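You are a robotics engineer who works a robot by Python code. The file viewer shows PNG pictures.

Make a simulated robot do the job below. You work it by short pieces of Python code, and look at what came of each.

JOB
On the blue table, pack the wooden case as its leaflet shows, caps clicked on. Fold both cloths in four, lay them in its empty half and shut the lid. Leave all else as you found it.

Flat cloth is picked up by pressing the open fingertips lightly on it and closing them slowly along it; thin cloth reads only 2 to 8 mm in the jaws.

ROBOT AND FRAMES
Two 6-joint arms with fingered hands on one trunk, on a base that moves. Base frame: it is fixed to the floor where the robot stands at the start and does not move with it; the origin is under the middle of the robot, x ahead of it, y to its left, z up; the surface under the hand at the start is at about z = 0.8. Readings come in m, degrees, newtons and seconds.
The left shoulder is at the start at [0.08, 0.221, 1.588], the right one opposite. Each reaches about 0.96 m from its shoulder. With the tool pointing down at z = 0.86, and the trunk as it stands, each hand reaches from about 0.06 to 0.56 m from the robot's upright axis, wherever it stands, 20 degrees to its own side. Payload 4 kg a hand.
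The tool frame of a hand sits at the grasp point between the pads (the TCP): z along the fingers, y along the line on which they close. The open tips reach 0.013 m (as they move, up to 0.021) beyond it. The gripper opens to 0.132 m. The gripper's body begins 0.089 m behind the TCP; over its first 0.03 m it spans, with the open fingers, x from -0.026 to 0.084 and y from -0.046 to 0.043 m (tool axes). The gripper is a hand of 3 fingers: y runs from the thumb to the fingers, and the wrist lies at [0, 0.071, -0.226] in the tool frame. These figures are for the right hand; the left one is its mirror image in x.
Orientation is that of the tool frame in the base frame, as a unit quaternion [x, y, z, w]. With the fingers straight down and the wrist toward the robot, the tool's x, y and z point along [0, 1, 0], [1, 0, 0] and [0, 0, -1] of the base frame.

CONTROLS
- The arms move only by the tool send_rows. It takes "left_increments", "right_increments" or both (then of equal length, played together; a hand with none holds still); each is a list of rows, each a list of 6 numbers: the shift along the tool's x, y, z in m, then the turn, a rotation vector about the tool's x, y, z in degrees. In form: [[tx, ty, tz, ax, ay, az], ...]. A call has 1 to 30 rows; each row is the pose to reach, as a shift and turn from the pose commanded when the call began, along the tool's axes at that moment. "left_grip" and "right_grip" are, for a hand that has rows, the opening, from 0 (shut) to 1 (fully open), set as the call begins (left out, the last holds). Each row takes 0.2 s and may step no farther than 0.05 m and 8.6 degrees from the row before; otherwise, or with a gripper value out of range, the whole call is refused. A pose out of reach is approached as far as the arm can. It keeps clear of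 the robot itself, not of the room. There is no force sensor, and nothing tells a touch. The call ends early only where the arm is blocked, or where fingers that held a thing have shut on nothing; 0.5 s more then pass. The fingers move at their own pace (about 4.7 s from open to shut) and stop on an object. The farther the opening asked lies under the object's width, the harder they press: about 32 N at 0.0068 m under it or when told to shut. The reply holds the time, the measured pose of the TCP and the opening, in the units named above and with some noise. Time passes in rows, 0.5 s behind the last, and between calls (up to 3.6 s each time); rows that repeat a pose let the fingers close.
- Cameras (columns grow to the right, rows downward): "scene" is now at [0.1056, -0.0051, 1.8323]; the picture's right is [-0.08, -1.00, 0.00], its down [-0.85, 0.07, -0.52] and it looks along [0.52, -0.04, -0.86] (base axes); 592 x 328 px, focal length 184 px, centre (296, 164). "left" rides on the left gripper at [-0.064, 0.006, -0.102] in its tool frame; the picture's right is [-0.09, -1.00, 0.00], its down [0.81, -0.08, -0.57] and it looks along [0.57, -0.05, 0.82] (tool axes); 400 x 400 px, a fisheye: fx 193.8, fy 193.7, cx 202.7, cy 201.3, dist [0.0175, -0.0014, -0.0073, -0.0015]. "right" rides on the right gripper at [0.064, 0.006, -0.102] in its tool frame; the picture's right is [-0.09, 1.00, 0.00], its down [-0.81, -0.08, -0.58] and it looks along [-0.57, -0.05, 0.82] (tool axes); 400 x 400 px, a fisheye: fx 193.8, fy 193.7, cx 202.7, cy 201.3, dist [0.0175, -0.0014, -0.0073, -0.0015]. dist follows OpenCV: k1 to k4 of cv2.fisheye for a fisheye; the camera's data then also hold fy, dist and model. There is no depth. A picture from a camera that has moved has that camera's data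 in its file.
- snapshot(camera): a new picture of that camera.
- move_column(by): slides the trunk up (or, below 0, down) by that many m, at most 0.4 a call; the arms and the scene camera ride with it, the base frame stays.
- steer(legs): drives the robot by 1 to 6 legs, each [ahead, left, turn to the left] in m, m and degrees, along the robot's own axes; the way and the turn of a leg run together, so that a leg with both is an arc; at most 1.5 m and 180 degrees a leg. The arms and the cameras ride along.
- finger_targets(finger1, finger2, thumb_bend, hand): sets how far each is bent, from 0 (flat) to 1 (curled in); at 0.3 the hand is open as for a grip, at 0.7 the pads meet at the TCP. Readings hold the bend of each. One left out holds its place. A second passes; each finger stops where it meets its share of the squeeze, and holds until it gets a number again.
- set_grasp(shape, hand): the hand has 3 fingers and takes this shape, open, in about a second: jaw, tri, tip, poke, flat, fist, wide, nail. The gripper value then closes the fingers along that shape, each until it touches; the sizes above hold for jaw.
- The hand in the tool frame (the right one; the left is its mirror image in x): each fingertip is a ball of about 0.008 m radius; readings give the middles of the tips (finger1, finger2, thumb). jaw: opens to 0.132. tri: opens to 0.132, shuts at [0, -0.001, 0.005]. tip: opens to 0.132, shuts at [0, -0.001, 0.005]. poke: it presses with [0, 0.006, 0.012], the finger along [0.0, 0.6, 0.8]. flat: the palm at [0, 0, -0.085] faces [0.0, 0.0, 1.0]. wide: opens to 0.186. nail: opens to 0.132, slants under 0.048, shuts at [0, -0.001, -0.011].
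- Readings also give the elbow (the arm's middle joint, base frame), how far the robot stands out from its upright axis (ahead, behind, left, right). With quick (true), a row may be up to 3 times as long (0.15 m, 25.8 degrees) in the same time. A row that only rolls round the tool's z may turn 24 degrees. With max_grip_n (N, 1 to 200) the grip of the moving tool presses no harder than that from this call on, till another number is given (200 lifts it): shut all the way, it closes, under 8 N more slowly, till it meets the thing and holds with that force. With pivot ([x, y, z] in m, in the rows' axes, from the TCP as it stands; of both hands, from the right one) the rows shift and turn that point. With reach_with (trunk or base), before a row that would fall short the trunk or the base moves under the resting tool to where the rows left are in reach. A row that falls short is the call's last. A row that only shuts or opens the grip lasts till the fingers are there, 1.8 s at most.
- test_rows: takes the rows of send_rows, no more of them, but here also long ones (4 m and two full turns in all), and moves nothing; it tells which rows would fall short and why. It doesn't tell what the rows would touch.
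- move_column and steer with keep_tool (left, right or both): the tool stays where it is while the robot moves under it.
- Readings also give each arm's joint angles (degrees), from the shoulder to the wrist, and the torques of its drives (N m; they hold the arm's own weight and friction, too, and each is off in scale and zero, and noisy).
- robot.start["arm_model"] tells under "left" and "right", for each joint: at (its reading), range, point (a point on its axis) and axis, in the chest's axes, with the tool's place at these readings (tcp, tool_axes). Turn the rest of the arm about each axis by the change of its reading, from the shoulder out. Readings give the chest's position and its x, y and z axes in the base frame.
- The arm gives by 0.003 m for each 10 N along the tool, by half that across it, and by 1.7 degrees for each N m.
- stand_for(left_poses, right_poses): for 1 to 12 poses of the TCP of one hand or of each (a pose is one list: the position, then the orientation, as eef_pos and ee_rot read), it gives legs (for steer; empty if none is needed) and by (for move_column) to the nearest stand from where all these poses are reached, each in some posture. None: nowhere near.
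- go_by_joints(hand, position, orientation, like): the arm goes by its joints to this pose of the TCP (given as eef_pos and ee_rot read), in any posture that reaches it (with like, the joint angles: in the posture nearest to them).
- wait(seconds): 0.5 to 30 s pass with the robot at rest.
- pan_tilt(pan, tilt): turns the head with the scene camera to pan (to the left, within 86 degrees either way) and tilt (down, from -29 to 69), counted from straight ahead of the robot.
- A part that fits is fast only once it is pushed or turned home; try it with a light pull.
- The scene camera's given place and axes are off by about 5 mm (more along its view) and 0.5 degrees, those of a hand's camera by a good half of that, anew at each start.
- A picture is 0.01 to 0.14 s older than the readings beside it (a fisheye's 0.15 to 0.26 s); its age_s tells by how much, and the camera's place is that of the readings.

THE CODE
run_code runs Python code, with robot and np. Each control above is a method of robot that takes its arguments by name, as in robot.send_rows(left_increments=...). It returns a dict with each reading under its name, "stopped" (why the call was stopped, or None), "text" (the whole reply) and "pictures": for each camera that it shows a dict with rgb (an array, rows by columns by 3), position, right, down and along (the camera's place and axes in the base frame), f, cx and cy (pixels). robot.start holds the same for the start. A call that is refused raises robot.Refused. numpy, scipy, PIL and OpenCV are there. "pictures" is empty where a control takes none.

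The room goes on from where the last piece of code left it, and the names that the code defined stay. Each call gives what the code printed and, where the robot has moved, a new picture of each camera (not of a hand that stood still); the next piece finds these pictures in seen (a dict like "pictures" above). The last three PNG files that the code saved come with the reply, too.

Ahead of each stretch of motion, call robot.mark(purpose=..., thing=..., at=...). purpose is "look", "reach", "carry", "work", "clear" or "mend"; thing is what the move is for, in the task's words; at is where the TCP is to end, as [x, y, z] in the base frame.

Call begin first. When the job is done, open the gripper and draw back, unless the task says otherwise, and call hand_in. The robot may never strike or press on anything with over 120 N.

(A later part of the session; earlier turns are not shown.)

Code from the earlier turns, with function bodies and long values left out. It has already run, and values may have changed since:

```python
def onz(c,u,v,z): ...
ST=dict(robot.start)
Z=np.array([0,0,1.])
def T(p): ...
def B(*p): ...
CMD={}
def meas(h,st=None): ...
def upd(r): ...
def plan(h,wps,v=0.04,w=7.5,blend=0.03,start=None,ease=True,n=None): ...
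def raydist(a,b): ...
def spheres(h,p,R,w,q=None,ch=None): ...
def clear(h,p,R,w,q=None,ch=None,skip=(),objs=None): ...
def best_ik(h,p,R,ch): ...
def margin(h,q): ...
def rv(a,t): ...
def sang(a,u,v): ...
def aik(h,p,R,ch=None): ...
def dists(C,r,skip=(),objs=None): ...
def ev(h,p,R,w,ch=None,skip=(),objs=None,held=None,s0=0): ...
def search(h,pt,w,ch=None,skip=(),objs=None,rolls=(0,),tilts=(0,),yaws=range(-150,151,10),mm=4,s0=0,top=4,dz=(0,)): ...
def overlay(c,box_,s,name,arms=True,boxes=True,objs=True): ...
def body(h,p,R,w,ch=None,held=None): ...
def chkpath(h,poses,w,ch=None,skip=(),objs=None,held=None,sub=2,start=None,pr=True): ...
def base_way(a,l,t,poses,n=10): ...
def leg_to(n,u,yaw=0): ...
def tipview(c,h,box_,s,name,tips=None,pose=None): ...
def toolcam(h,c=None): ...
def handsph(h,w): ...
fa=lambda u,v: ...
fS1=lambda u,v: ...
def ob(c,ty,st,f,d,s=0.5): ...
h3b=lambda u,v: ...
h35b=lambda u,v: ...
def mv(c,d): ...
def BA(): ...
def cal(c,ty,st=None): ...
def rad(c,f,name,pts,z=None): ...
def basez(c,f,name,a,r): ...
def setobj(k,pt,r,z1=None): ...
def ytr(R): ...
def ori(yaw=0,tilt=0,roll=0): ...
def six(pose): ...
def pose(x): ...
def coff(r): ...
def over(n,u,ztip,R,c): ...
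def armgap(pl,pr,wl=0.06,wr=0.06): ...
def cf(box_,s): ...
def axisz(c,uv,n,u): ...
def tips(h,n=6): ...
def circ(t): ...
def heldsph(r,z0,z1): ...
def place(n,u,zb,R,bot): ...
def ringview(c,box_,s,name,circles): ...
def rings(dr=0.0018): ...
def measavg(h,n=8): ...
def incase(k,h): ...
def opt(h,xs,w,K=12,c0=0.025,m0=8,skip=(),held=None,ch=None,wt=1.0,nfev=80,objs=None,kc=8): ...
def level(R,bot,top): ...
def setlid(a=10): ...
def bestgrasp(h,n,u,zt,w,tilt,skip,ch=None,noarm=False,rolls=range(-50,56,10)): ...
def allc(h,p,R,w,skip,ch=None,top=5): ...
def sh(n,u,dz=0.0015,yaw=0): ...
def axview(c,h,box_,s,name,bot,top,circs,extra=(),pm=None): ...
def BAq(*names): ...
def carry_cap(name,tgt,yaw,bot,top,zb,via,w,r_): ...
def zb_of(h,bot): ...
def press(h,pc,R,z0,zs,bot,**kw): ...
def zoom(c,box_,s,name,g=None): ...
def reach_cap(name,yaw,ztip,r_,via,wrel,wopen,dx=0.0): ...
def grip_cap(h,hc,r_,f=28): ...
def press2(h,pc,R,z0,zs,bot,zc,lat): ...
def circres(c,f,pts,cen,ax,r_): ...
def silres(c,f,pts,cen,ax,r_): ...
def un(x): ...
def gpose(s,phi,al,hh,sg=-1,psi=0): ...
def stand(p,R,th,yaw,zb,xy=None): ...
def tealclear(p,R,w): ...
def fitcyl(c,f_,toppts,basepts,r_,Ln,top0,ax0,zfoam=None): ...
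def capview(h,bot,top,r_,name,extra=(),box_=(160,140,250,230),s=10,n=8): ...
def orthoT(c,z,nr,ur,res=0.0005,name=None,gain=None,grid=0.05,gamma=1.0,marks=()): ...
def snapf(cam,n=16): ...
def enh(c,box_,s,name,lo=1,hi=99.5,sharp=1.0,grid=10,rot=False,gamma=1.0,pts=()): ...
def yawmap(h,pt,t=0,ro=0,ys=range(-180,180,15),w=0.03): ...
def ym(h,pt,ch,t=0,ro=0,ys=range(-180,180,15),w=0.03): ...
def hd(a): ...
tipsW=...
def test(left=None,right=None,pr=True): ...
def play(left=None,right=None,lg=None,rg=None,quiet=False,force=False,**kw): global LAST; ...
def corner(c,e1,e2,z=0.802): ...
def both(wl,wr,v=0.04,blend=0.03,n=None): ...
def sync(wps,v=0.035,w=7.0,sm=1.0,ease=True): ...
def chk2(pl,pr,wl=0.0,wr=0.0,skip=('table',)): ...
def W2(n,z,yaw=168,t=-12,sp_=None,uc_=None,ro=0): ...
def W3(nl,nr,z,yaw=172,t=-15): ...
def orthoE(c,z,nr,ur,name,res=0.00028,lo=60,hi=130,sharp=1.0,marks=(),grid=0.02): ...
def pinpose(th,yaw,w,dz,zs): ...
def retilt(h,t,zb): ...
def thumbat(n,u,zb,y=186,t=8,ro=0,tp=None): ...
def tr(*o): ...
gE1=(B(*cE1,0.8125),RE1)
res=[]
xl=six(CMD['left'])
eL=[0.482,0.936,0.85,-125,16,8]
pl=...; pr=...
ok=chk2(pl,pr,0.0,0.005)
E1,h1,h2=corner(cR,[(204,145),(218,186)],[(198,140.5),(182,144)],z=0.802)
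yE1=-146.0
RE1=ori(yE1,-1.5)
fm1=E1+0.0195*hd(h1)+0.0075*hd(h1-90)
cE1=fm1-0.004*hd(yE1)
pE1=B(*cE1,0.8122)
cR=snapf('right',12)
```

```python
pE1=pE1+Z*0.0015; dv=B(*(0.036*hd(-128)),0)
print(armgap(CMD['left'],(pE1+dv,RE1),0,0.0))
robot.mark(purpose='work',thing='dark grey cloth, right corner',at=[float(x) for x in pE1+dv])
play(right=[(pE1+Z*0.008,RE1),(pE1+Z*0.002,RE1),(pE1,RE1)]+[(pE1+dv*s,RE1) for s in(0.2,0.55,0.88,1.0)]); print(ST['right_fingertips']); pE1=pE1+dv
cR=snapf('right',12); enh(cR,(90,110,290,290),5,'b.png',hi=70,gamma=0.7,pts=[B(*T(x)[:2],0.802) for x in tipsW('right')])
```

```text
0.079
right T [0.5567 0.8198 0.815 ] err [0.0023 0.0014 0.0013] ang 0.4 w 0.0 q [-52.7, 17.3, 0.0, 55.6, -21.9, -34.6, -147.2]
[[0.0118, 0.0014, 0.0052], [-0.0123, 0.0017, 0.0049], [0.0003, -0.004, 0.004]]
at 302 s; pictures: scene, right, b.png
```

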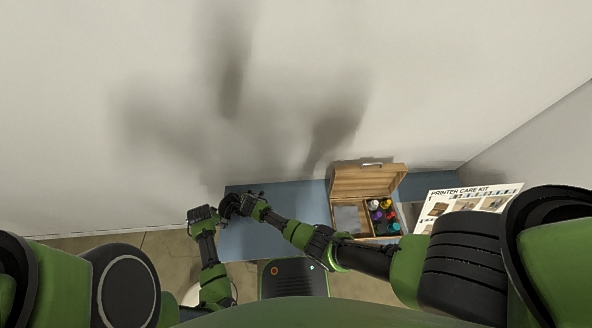

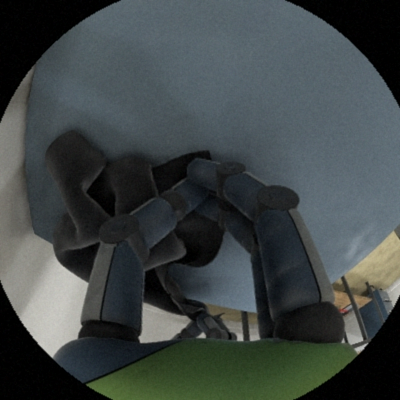

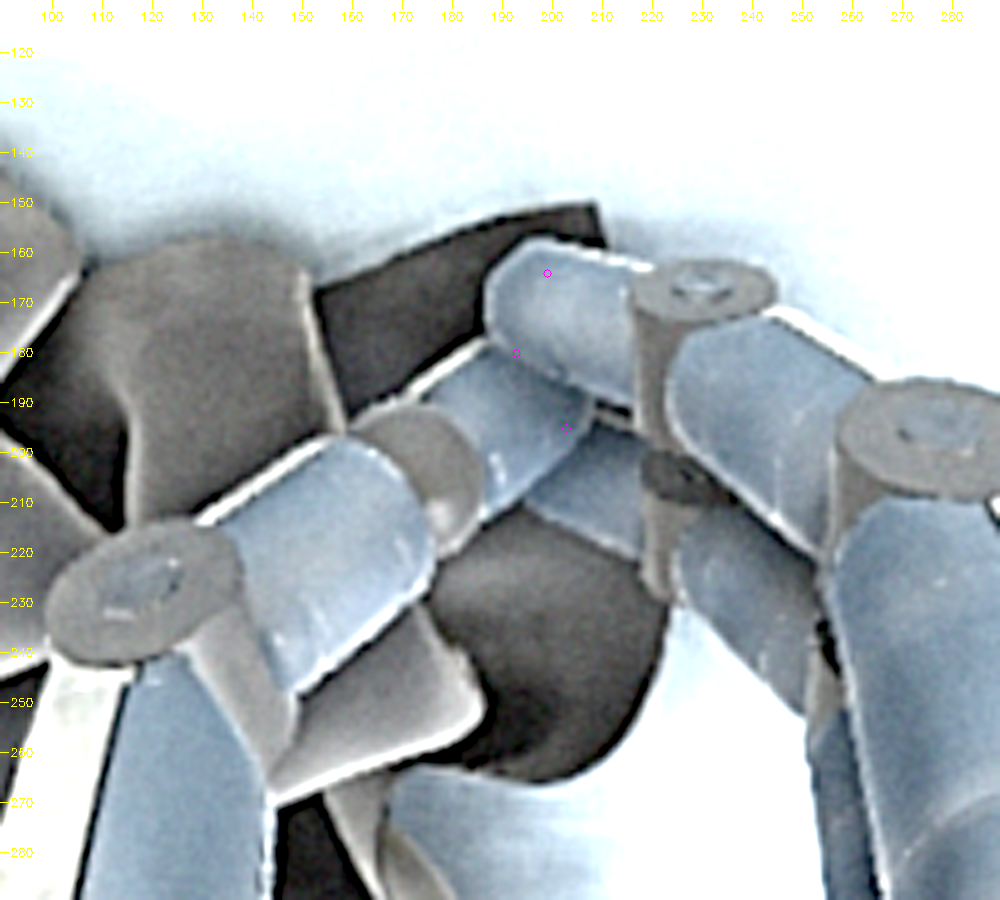

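```python
print({k:(v if k not in('pictures','text') else None) for k,v in ST.items()})
print(pE1, T(pE1))
```

```text
{'stopped': None, 'text': None, 't': 301.4, 'left_eef_pos': [0.7861, 0.7012, 0.8501], 'left_ee_rot': [0.877, -0.454, -0.002, 0.157], 'left_width': 0.0, 'left_shape': 'jaw', 'left_bend': [0.73, 0.73, 0.68], 'left_fingertips': [[-0.0113, -0.0008, 0.0045], [0.0118, -0.0002, 0.0051], [-0.0008, -0.0114, 0.0032]], 'left_joint angles': [22.9, -17.6, 0.0, 102.4, -8.2, -61.0, -141.3], 'left_joint torques': [-0.59, 1.79, 0.36, 9.31, -0.42, 0.25, 0.06], 'left_elbow': [0.424, 0.714, 1.153], 'right_eef_pos': [0.8135, 0.5659, 0.815], 'right_ee_rot': [0.781, -0.624, 0.007, -0.013], 'right_width': 0.0, 'right_shape': 'jaw', 'right_bend': [0.73, 0.72, 0.7], 'right_fingertips': [[0.0118, 0.0014, 0.0052], [-0.0123, 0.0017, 0.0049], [0.0003, -0.004, 0.004]], 'right_joint angles': [-52.7, 17.3, 0.0, 55.6, -21.9, -34.6, -147.2], 'right_joint torques': [0.2, 10.05, 0.38, 5.53, -0.03, -0.34, 0.0], 'right_elbow': [0.468, 0.382, 1.176], 'trunk travel left (down, up)': [-0.775, 0.065], 'robot x, y, heading': [0.3469, 0.5382, -21.3], 'stands out': [0.48, 0.29, 0.4, 0.32], 'chest position': [0.349, 0.5397, 1.5223], 'chest axes': [[0.9329, -0.3601, -0.0011], [0.3601, 0.9329, -0.0011], [0.0014, 0.0006, 1.0]], 'head pan, tilt': [-4.5, 58.6], 'pictures': None, 'arm_model': {'left': {'at': [-0.01, 36.79, 0.0, 56.38, 0.0, -104.41, -0.11], 'range': [[-107.0, 107.0], [-66.0, 124.0], [0.0, 0.0], [2.0, 147.0], [-164.0, 164.0], [-115.0, 115.0], [-172.0, 172.0]], 'point': [[0.0746, 0.2204, 0.104], [0.0749, 0.2204, 0.0004], [0.1426, 0.2205, -0.0894], [0.3308, 0.2205, -0.2763], [0.4422, 0.2205, -0.3078], [0.6744, 0.2205, -0.2942], [0.661, 0.2205, -0.3629]], 'axis': [[-0.0032, -0.0002, 1.0], [-0.0001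, -1.0, -0.0002], [0.0, 0.0, 0.0], [-0.0001, -1.0, -0.0002], [-0.9983, 0.0001, -0.0585], [-0.0001, -1.0, -0.0002], [0.1918, -0.0002, 0.9814]], 'slides': [False, False, False, False, False, False, False], 'tcp': [0.7217, 0.2203, -0.5258], 'tool_axes': [[0.0019, 1.0, -0.0001], [0.8751, -0.0016, 0.484], [0.484, -0.001, -0.8751]]}, 'right': {'at': [-12.35, 15.07, 0.0, 89.6, 9.67, -115.06, 13.15], 'range': [[-107.0, 107.0], [-66.0, 124.0], [0.0, 0.0], [2.0, 147.0], [-164.0, 164.0], [-115.0, 115.0], [-172.0, 172.0]], 'point': [[0.0746, -0.2212, 0.1039], [0.0749, -0.2212, 0.0003], [0.1038, -0.2149, -0.1082], [0.2071, -0.1924, -0.3515], [0.3199, -0.1678, -0.3601], [0.5395, -0.1197, -0.3005], [0.5249, -0.112, -0.3685]], 'axis': [[0.0032, 0.0002, -1.0], [0.2138, -0.9769, 0.0005], [0.0, 0.0, 0.0], [0.2138, -0.9769, 0.0005], [0.9442, 0.2068, 0.2563], [0.2529, -0.9538, -0.162], [-0.2088, 0.1097, -0.9718]], 'slides': [False, False, False, False, False, False, False], 'tcp': [0.5827, -0.0907, -0.5311], 'tool_axes': [[-0.0313, 0.9924, 0.1187], [0.883, -0.0282, 0.4685], [0.4683, 0.1195, -0.8754]]}}, "right joints allow a turn about the tool's z of": [70.0, -10.0], 'stopped in row 13 (right hand)': 'the arm was blocked; the commanded pose is now the measured one', 'taken': '', "left joints allow a turn about the tool's z of": [20.0, -90.0], 'left hand out of reach, approached as far as the arm can': "row 3 (row 3: the arm would meet the robot's body; short by 0.004 m and 8.0 degrees)"}
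[0.8108 0.5654 0.8137] [0.5544 0.8184 0.8137]
at 302 s; pictures: none, as the robot has not moved
```

```python
s=snapf('scene'); r=snapf('right'); l=snapf('left')
orthoT(s,0.802,(0.30,0.72),(0.60,1.05),res=0.0006,name='a.png',gamma=0.6)
enh(r,(60,40,340,320),3,'b.png',gamma=0.6)
enh(l,(60,40,340,320),3,'c.png',gamma=0.6)
print(six(CMD['left']),six(CMD['right']), [T(x).round(4) for x in tipsW('right')])
```

```text
[   0.482    0.936    0.85  -125.      16.       8.   ] [   0.5544    0.8184    0.8137 -146.       -1.5       0.    ] [array([0.5622, 0.8094, 0.8097]), array([0.5485, 0.8292, 0.8101]), array([0.5602, 0.8219, 0.8111])]
at 304 s; pictures: a.png, b.png, c.png
```

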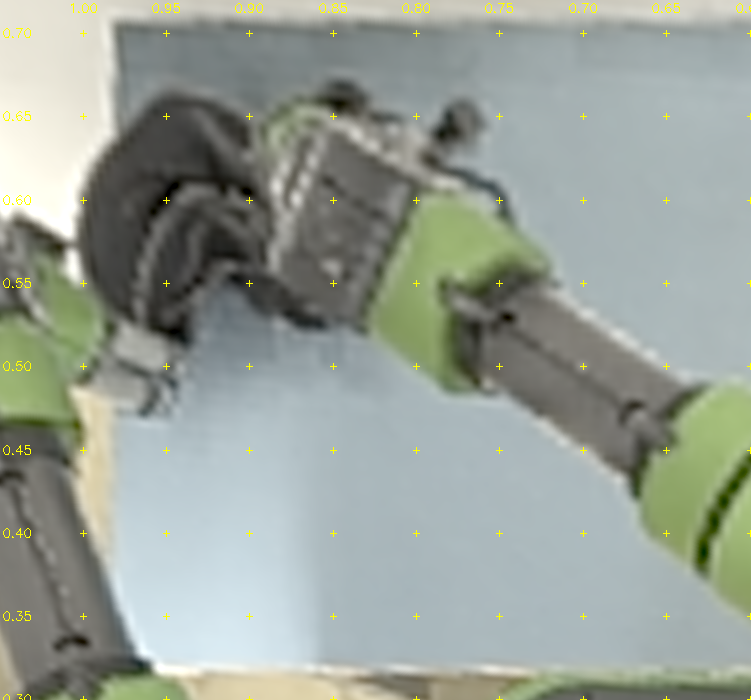

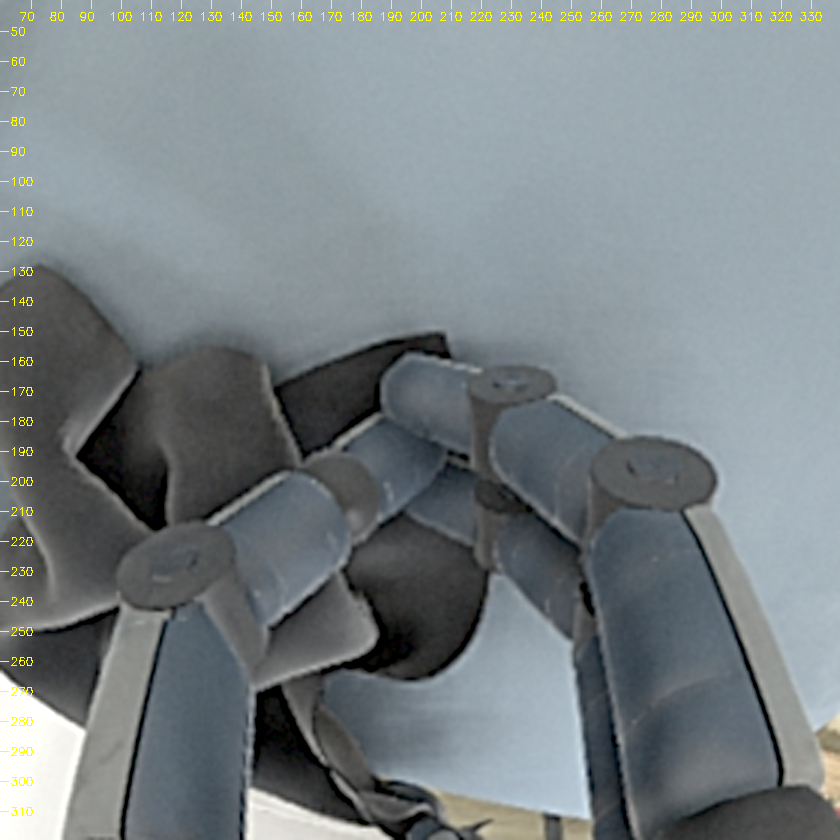

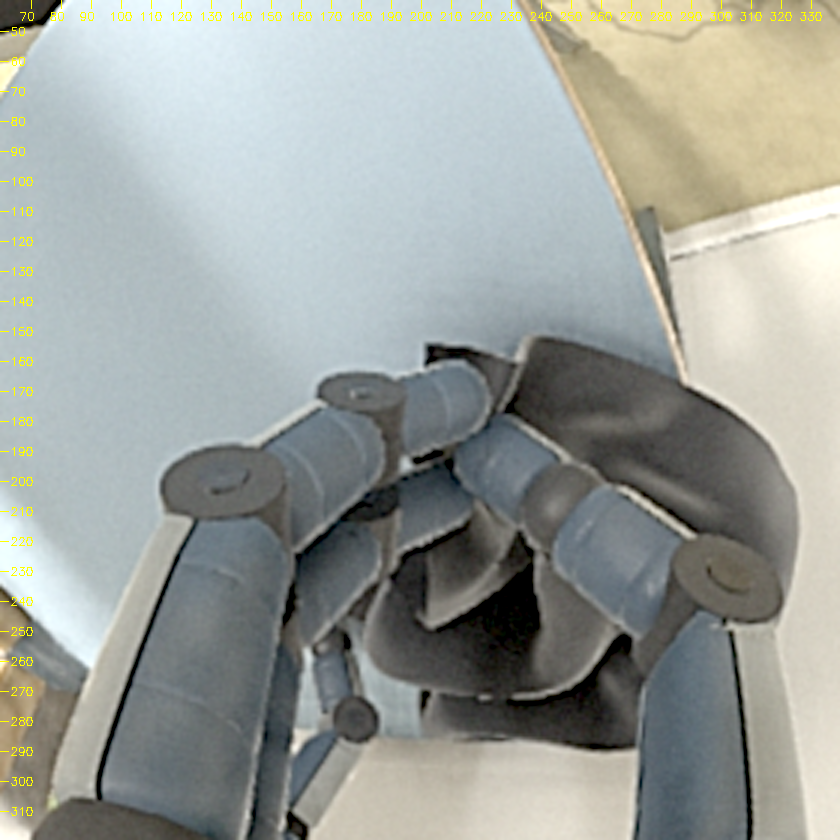

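```python
robot.mark(purpose='reach',thing='dark cloth corner',at=[float(x) for x in pE1])
pE1b=pE1+np.array([0,0,-0.0008])
play(right=[(pE1b,RE1)])
upd(robot.finger_targets(thumb_bend=0.52,finger1=0.71,finger2=0.71,hand='right'))
print(ST['right_fingertips'],ST['right_bend'],six(meas('right')),[T(x).round(4) for x in tipsW('right')])
r=snapf('right'); l=snapf('left')
enh(r,(100,110,300,290),4.5,'b.png',gamma=0.6,pts=[x-np.array([0,0,0.008]) for x in tipsW('right')])
enh(l,(150,220,250,320),8,'c.png',gamma=0.6,pts=[x-np.array([0,0,0.008]) for x in tipsW('right')])
```

```text
right T [0.5562 0.8194 0.8149] err [0.0018 0.001  0.002 ] ang 0.4 w 0.0 q [-52.8, 17.3, 0.0, 55.6, -22.0, -34.7, -147.1]
[[0.0126, 0.0038, 0.0035], [-0.0126, 0.004, 0.0025], [0.0008, -0.0181, 0.0029]] [0.72, 0.72, 0.63] [   0.5551    0.8185    0.8133 -146.2512   -1.5754   -0.2318] [array([0.5591, 0.806 , 0.8096]), array([0.5449, 0.8268, 0.8107]), array([0.5707, 0.828 , 0.8109])]
at 306 s; pictures: scene, right, b.png, c.png
```

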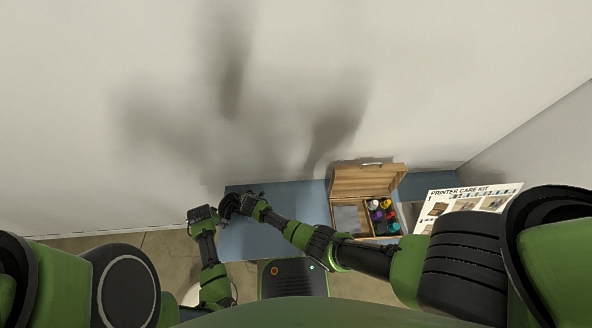

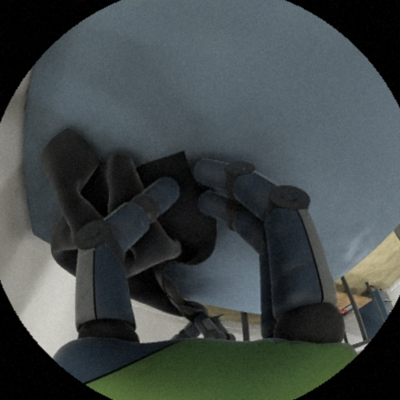

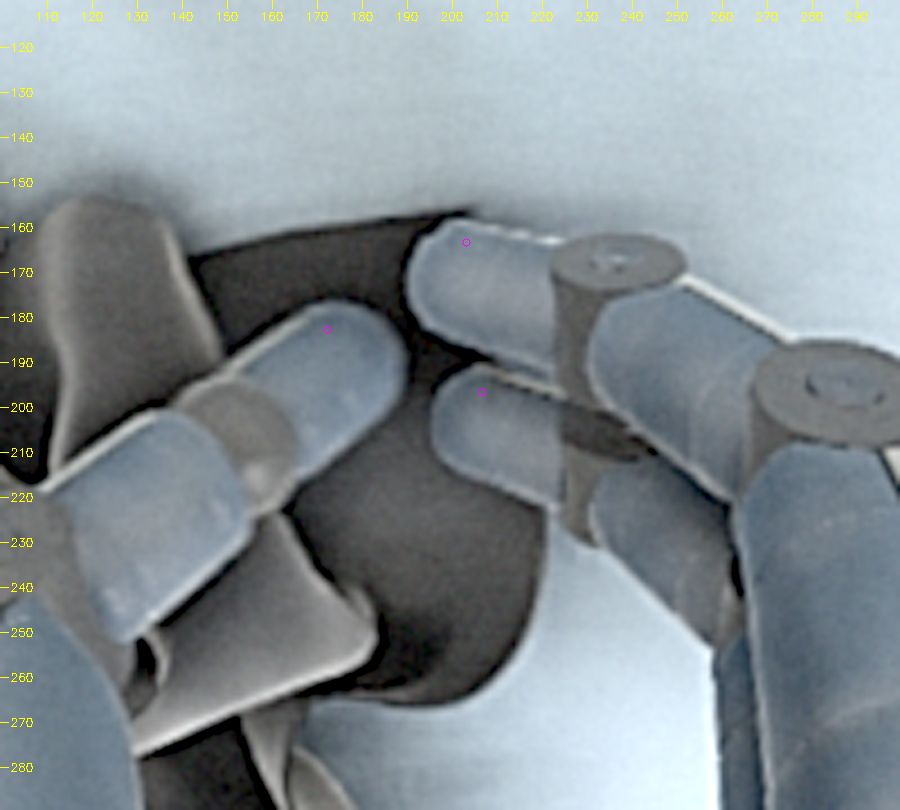

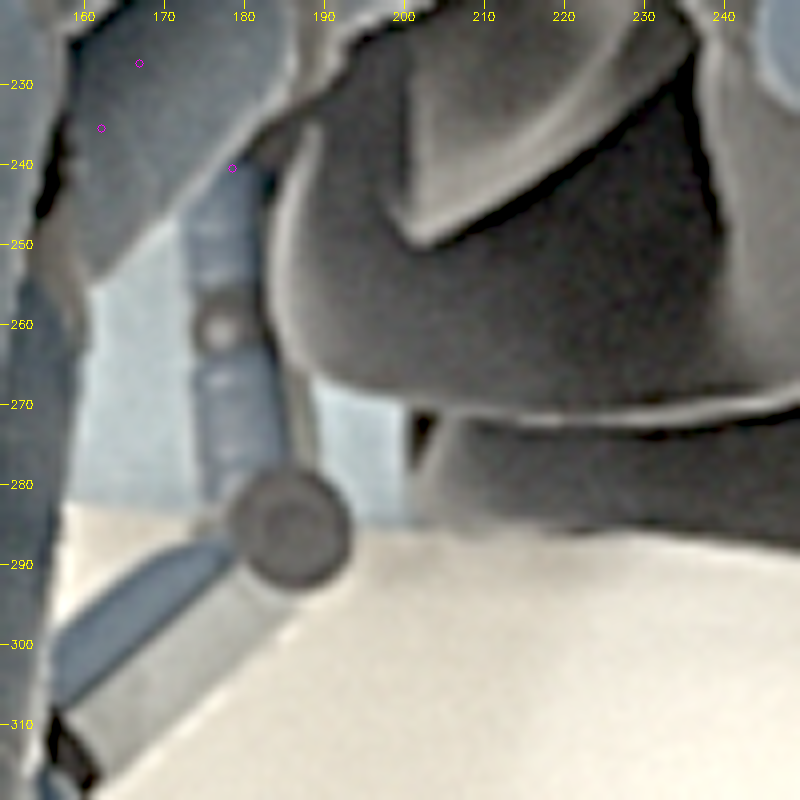

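```python
x=robot.snapshot(camera='right'); print({k:v for k,v in x.items() if k.startswith('right') or k=='t'})
print(x['text'][:1500])
upd(x)
r=snapf('right')
orthoT(r,0.8022,(0.51,0.63),(0.76,0.90),res=0.00015,name='a.png',gamma=0.6,grid=0.01,marks=[T(q) for q in tipsW('right')])
print([T(q).round(4) for q in tipsW('right')])
```

```text
{}
taken
[array([0.5591, 0.806 , 0.8096]), array([0.5449, 0.8268, 0.8107]), array([0.5707, 0.828 , 0.8109])]
at 308 s; pictures: a.png
```

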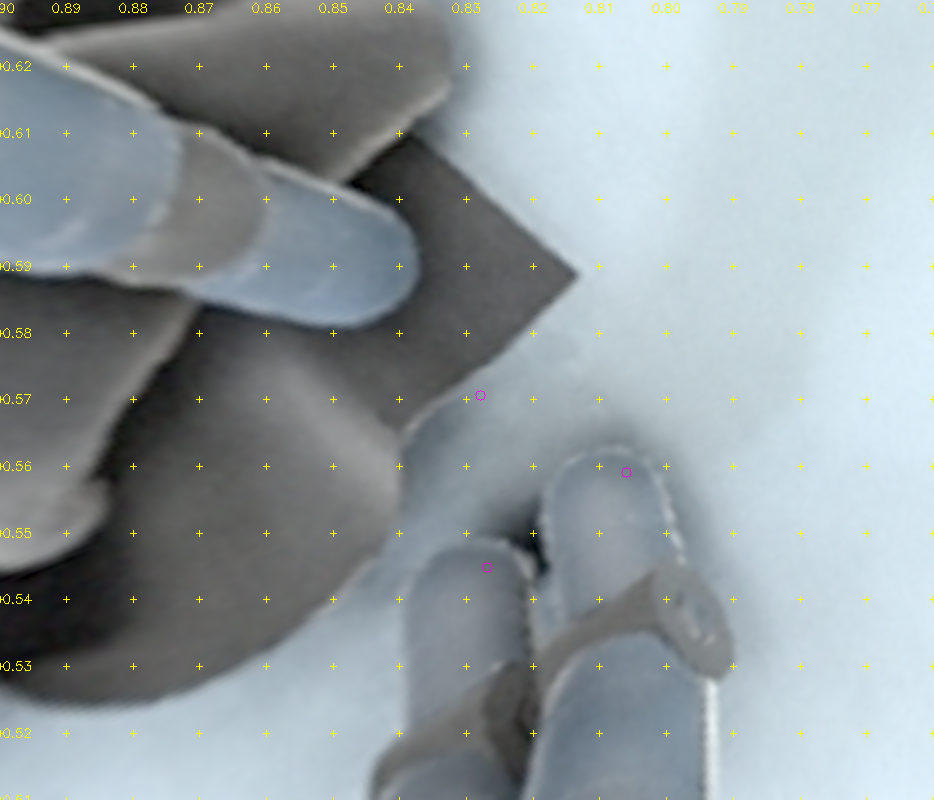

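```python
upd(robot.wait(seconds=0.5)); print(ST['right_fingertips'],ST['right_bend'],six(meas('right')),[T(x).round(4) for x in tipsW('right')])
p,R=CMD['right']; tp=np.array(ST['right_fingertips'][2]); print('cmd thumb',T(p+R@tp))
```

```text
[[0.0116, 0.0056, 0.0039], [-0.0115, 0.0058, 0.0039], [-0.0002, -0.0403, 0.0039]] [0.71, 0.71, 0.51] [   0.5557    0.8187    0.8134 -146.2501   -1.4859   -0.1602] [array([0.5576, 0.806 , 0.8093]), array([0.5446, 0.8251, 0.8094]), array([0.5892, 0.8413, 0.8105])]
cmd thumb [0.5877 0.8412 0.8101]
at 308 s; pictures: scene, right
```

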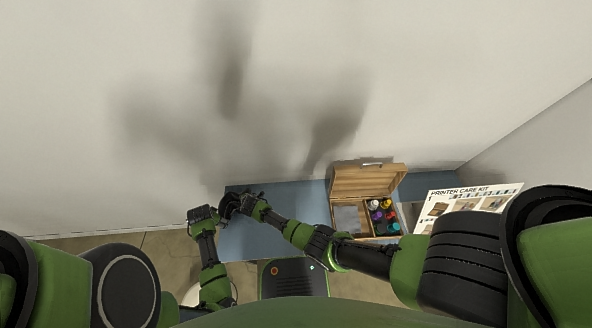

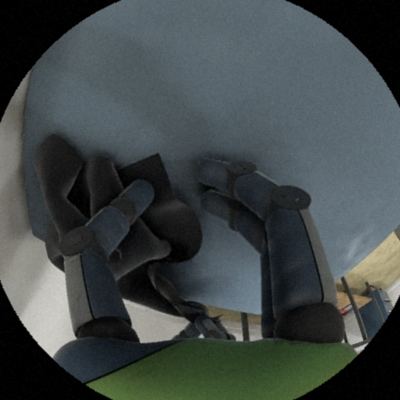

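```python
tp=np.array(ST['right_fingertips'][2]); R3=ori(-146,3)
def thp(n,u,zb,R): return (B(n,u,zb+0.008)-R@tp,R)
d=np.array([-0.829,-0.559]); a=np.array([0.5885,0.8413]); b=a+0.04*d
P=[thp(*a,0.8008,R3)]+[thp(*(a+(b-a)*k),0.8008,R3) for k in(0.2,0.5,0.8,1,1)]+[thp(*b,0.807,R3),thp(*(b-0.008*d),0.812,ori(-146,1))]
print(chkpath('right',P,0.04,skip=('table',)),min(armgap(CMD['left'],x,0,0.04) for x in P))
robot.mark(purpose='mend',thing='dark cloth corner',at=[float(x) for x in P[-1][0]])
play(right=P)
r=snapf('right')
orthoT(r,0.8022,(0.50,0.64),(0.75,0.89),res=0.00016,name='a.png',gamma=0.6,grid=0.01,marks=[T(q) for q in tipsW('right')])
print([T(q).round(4) for q in tipsW('right')])
```

```text
right 8 rows: m20/99 m20/102 m20/111 m20/121 m20/129 m20/132 m20/132 m20/127
(20.3, 0.0996) 0.069
right T [0.5292 0.8001 0.8231] err [ 0.0005 -0.0007 -0.0015] ang 0.3 w 0.032 q [-53.6, 12.3, 0.0, 64.8, -18.6, -41.2, -150.1]
[array([0.5309, 0.7873, 0.8193]), array([0.5173, 0.807 , 0.8191]), array([0.5625, 0.8226, 0.8185])]
at 310 s; pictures: scene, right, a.png
```

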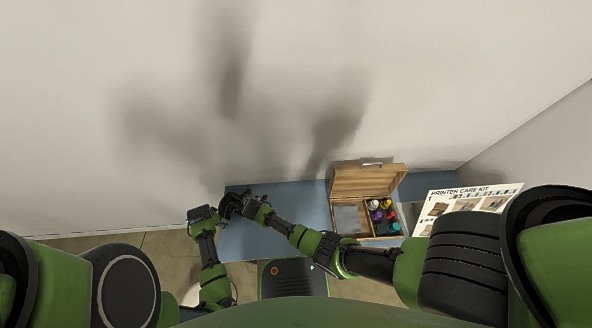

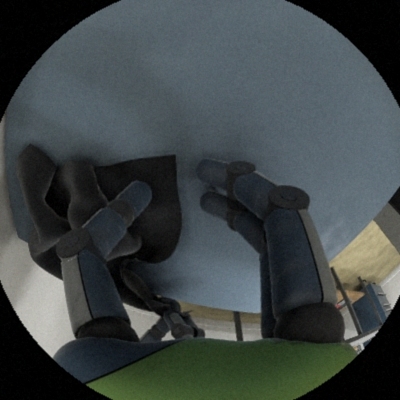

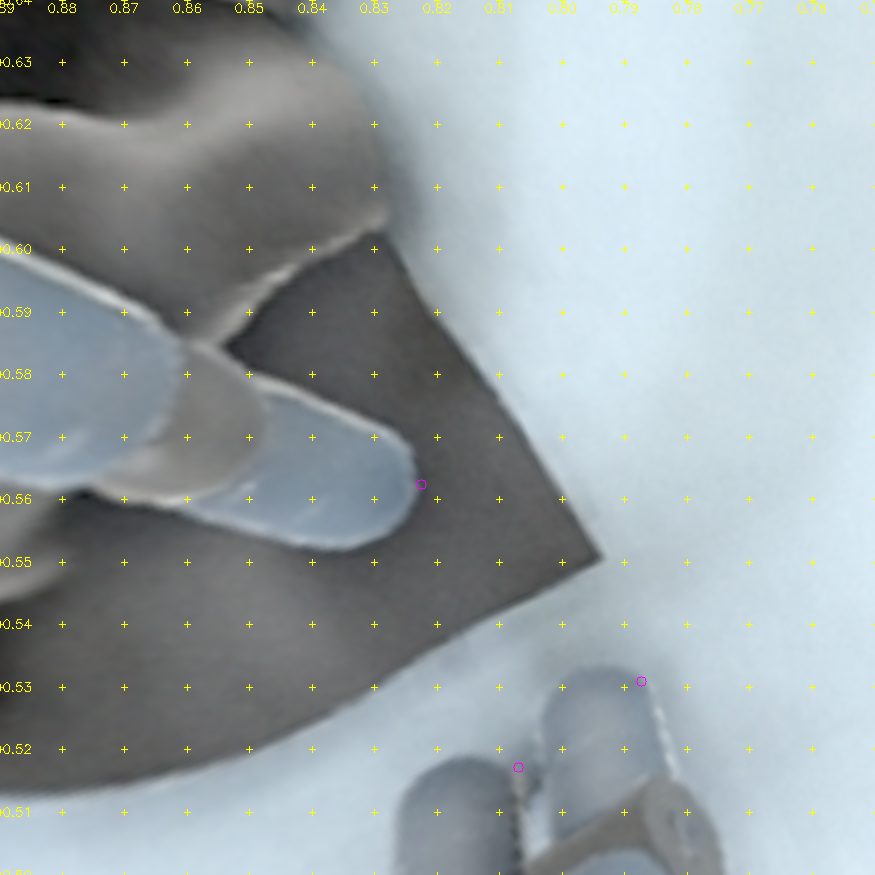

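```python
Rg=ori(-148,0.3); pg=B(0.5658,0.8267,0.8127)
robot.mark(purpose='reach',thing='dark cloth corner',at=[float(x) for x in pg])
P=plan('right',[(B(0.5655,0.8265,0.8235),Rg),(pg,Rg)],v=0.011,blend=0.006)
play(right=P,rg=0.19)
print([T(q).round(4) for q in tipsW('right')],ST['right_fingertips'])
r=snapf('right')
orthoT(r,0.8022,(0.50,0.64),(0.75,0.89),res=0.00016,name='a.png',gamma=0.6,grid=0.01,marks=[T(q) for q in tipsW('right')])
```

```text
right T [0.5673 0.8269 0.8147] err [0.0015 0.0002 0.002 ] ang 0.3 w 0.0264 q [-52.1, 21.8, 0.0, 49.3, -21.7, -35.1, -146.3]
[array([0.5561, 0.8057, 0.8103]), array([0.5442, 0.827 , 0.8104]), array([0.5861, 0.8377, 0.8108])] [[0.012, 0.0208, 0.0045], [-0.0123, 0.0195, 0.0045], [0.0009, -0.0216, 0.0037]]
at 312 s; pictures: scene, right, a.png
```

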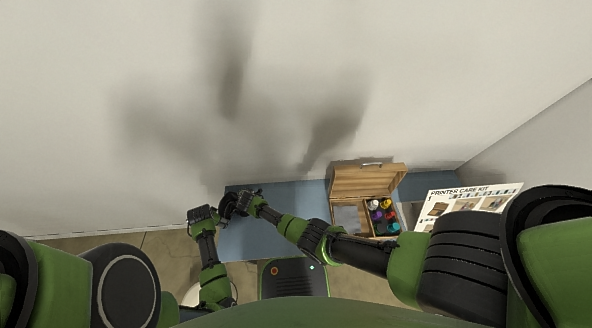

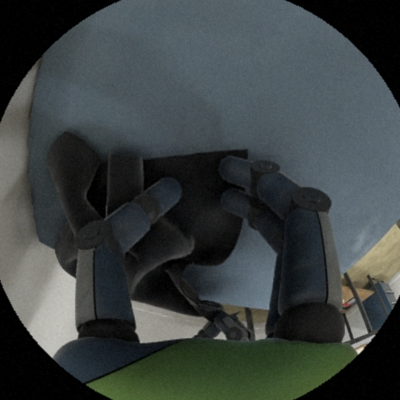

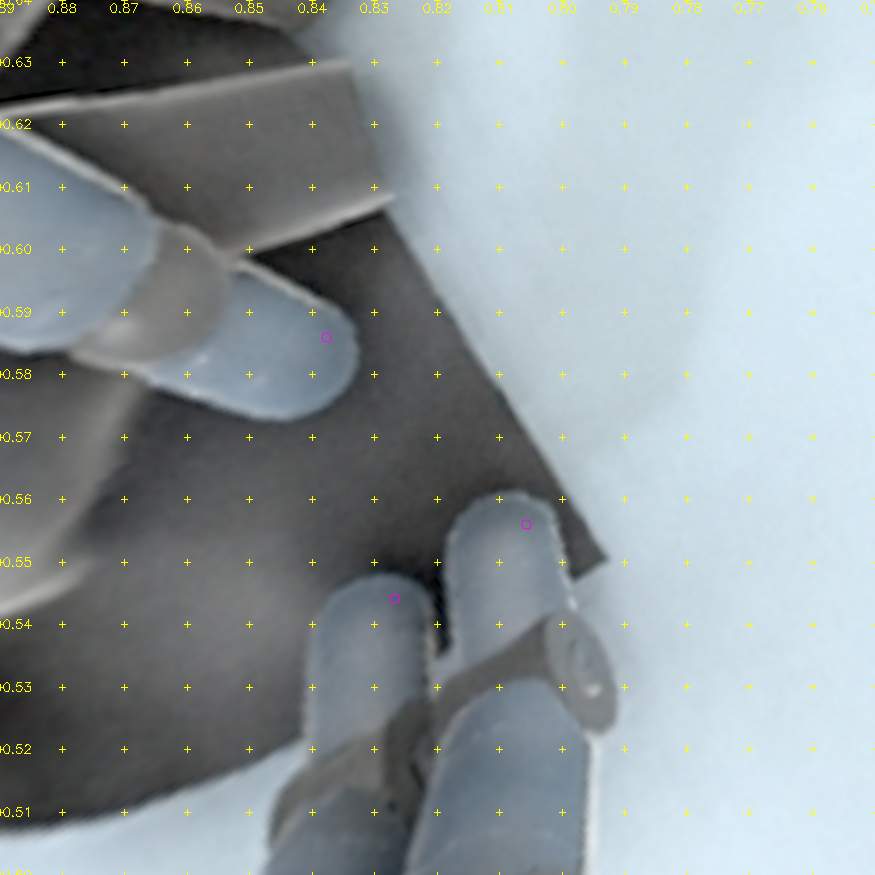

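```python
robot.mark(purpose='work',thing='dark cloth corner',at=[float(x) for x in pg])
Rg2=ori(-148,0.9)
play(right=[(pg,Rg2)]*6,rg=0,max_grip_n=20)
print([T(q).round(4) for q in tipsW('right')],ST['right_fingertips'],ST['right_bend'])
r=snapf('right'); enh(r,(100,110,300,290),4.5,'b.png',gamma=0.6)
```

```text
right T [0.5681 0.8284 0.8163] err [0.0023 0.0017 0.0036] ang 0.5 w 0.0 q [-52.1, 22.1, 0.0, 49.1, -21.6, -35.4, -146.1]
[array([0.5705, 0.8158, 0.8111]), array([0.558 , 0.836 , 0.8089]), array([0.5758, 0.8338, 0.8103])] [[0.012, 0.0045, 0.0052], [-0.0117, 0.0045, 0.0075], [-0.0005, -0.0095, 0.0059]] [0.71, 0.71, 0.7]
at 314 s; pictures: scene, right, b.png
```

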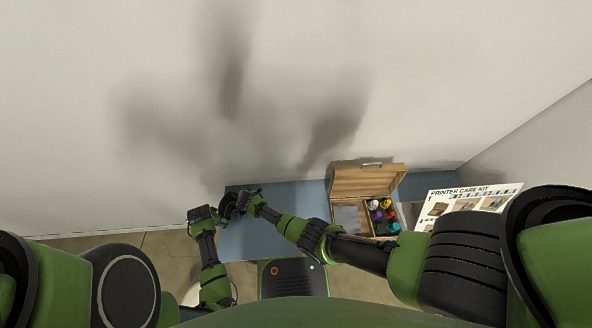

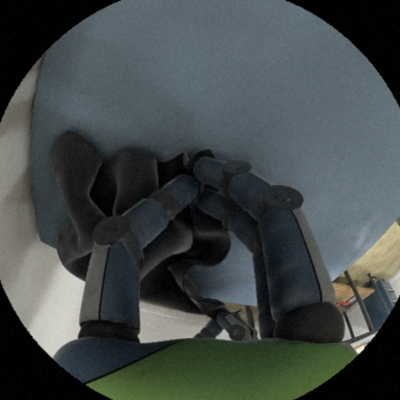

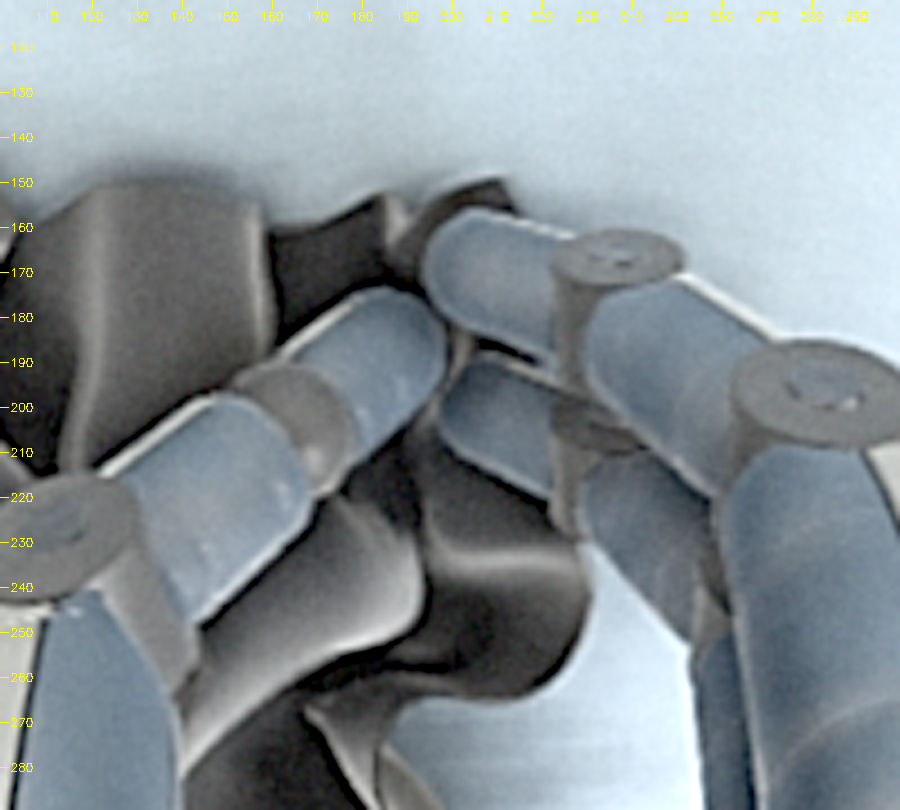

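```python
uc=0.64; sp=0.195
wps=[([0.480,0.928,0.885,-130,13,6],[0.548,0.80,0.87,-154,0,0]),([0.47,0.86,1.0,-150,0,3],[0.495,0.695,1.0,-175,-6,0]),W2(0.43,1.08,170,-10)]
pl,pr=sync(wps,v=0.028,w=6)
print(len(pl),chk2(pl,pr))
```

```text
left 17 rows: m30/182 m29/181 m28/181 m28/182 m28/183 m25/185 m21/185 m18/186 m15/188 m12/190 m9/195 m7/201 m6/207 m4/214 m3/220 m2/226 m2/230
right 17 rows: m26/93 m26/98 m27/105 m29/113 m31/121 m33/129 m35/137 m37/146 m35/155 m30/164 m25/174 m21/184 m16/194 m12/205 m8/203 m5/200 m4/199
gap 0.043 dist [142, 143, 145, 147, 150, 153, 157, 161, 165, 169, 173, 177, 181, 186, 190, 193, 195]
17 True
at 314 s; pictures: scene
```

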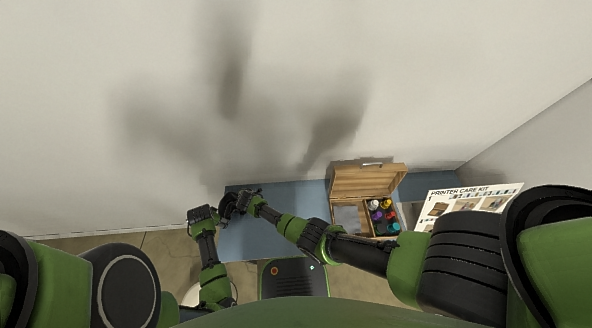

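```python
wps[-1]=W2(0.44,1.075,168,-9)
pl,pr=sync(wps,v=0.026,w=6)
if chk2(pl,pr):
    robot.mark(purpose='carry',thing='dark cloth',at=[float(x) for x in pr[-1][0]])
    play(pl,pr)
    print(ST['left_fingertips'],ST['right_fingertips'])
    s=snapf('scene'); r=snapf('right'); l=snapf('left')
    enh(s,(220,130,370,300),5,'a.png',gamma=0.6)
    enh(r,(60,100,340,380),3,'b.png',gamma=0.6)
    enh(l,(60,100,340,380),3,'c.png',gamma=0.6)
```

```text
left 18 rows: m30/182 m29/181 m28/181 m28/181 m28/183 m26/184 m23/185 m20/186 m16/187 m14/188 m11/191 m10/195 m8/199 m6/203 m5/208 m4/213 m4/217 m3/220
right 18 rows: m26/93 m26/98 m27/104 m28/111 m30/118 m32/126 m34/133 m36/141 m38/149 m33/158 m29/166 m25/174 m21/182 m17/190 m13/199 m9/195 m7/190 m6/188
gap 0.042 dist [142, 143, 145, 147, 149, 152, 155, 158, 162, 166, 170, 174, 178, 182, 186, 190, 193, 195]
left T [0.4394 0.737  1.0761] err [-0.0006 -0.0005  0.0011] ang 0.3 w 0.0 q [-46.5, -28.1, 0.0, 143.8, -40.1, -85.9, -129.3]
right T [0.4406 0.5408 1.0733] err [ 0.0006 -0.0017 -0.0017] ang 0.2 w 0.0 q [-50.9, -24.6, 0.0, 141.3, -42.1, -89.3, -127.3]
[[-0.0113, -0.0008, 0.0045], [0.0118, -0.0002, 0.0051], [-0.0004, -0.0107, 0.0033]] [[0.0113, 0.005, 0.0056], [-0.0115, 0.0017, 0.0053], [-0.0001, -0.0069, 0.0042]]
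at 319 s; pictures: scene, right, left, a.png, b.png, c.png
```

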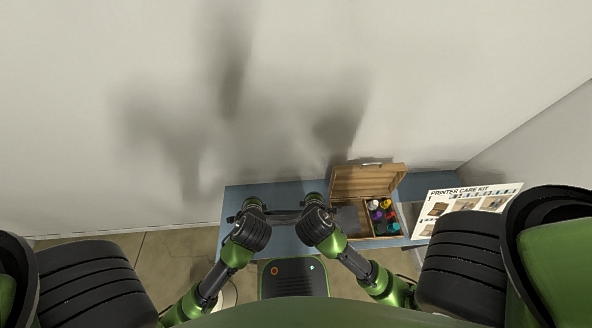

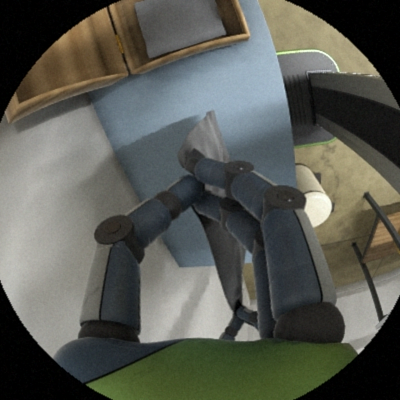

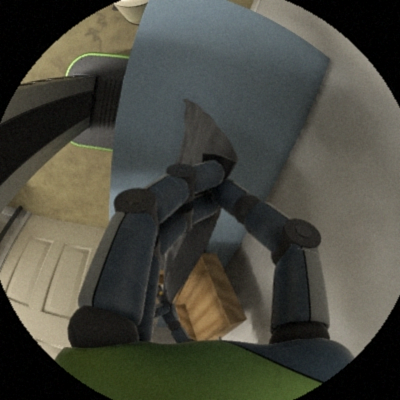

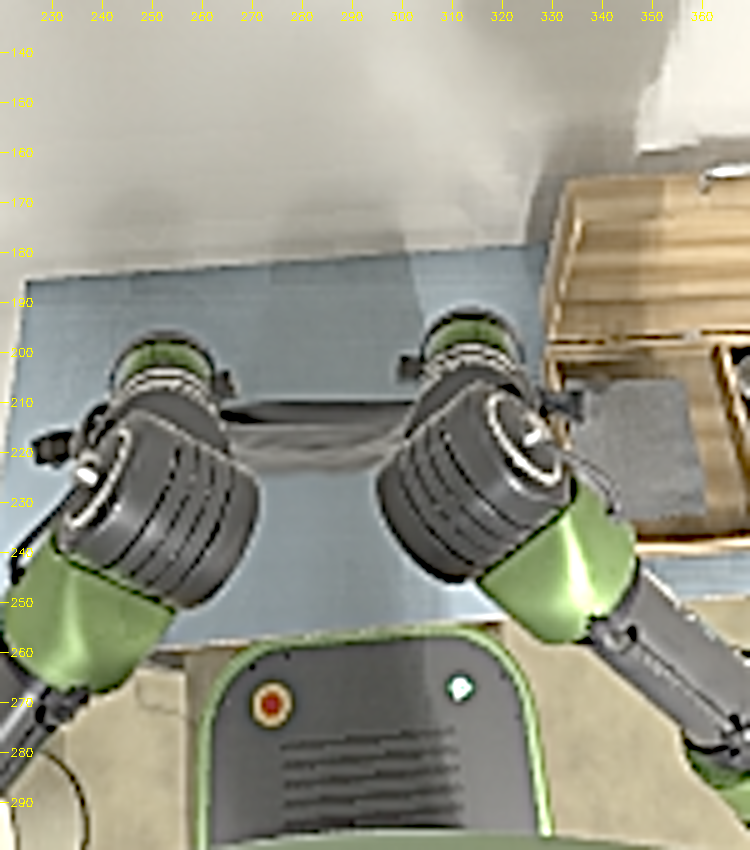

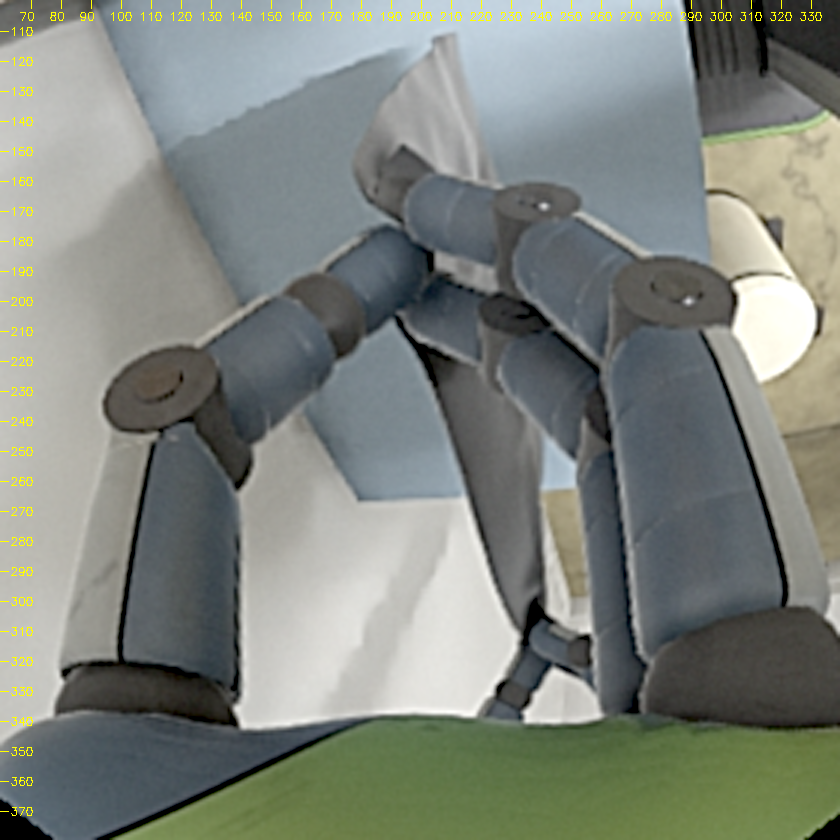

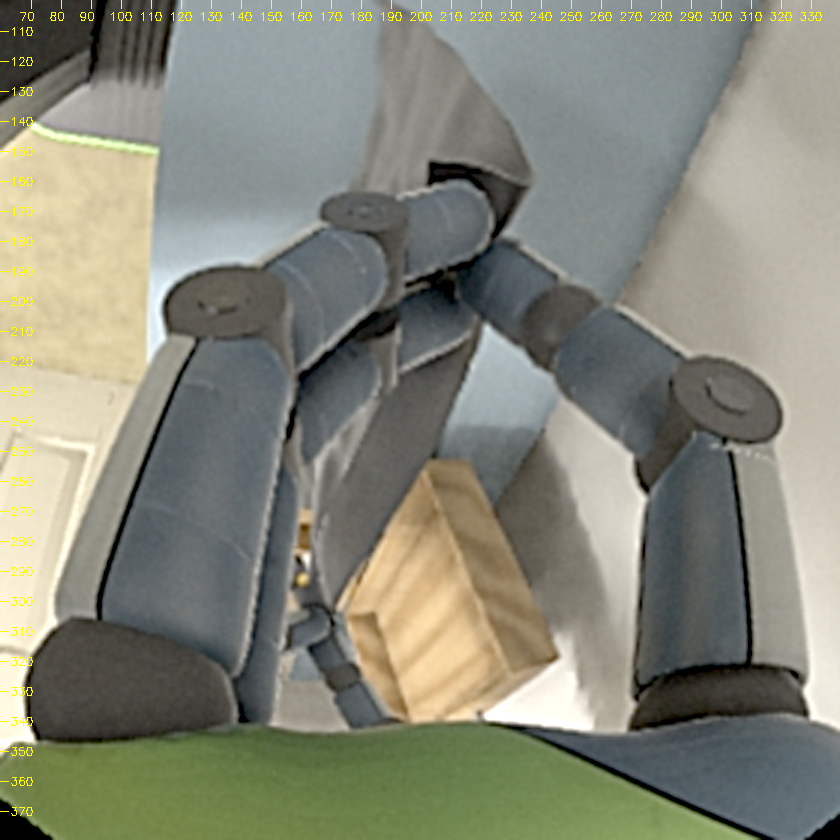

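```python
r=snapf('right',24); l=snapf('left',24)
enh(r,(165,95,245,175),10,'b.png',gamma=0.8)
enh(l,(165,88,245,168),10,'c.png',gamma=0.8)
for z in(0.83,0.85,0.87):
    print(z,T(onz(r,211,111,z)).round(3),T(onz(l,185,99,z)).round(3))
print(T(r['position']),T(l['position']))
s=snapf('scene',24); enh(s,(250,195,320,240),12,'a.png',gamma=0.7)
for z in(0.83,0.85,0.87): print(z,T(onz(s,285,223.5,z)).round(3))
```

```text
0.83 [0.457 0.528 0.83 ] [0.436 0.767 0.83 ]
0.85 [0.454 0.526 0.85 ] [0.434 0.769 0.85 ]
0.87 [0.451 0.523 0.87 ] [0.432 0.771 0.87 ]
[0.4038 0.4833 1.1718] [0.4023 0.796  1.1729]
0.83 [0.461 0.65  0.83 ]
0.85 [0.456 0.649 0.85 ]
0.87 [0.451 0.648 0.87 ]
at 321 s; pictures: b.png, c.png, a.png
```

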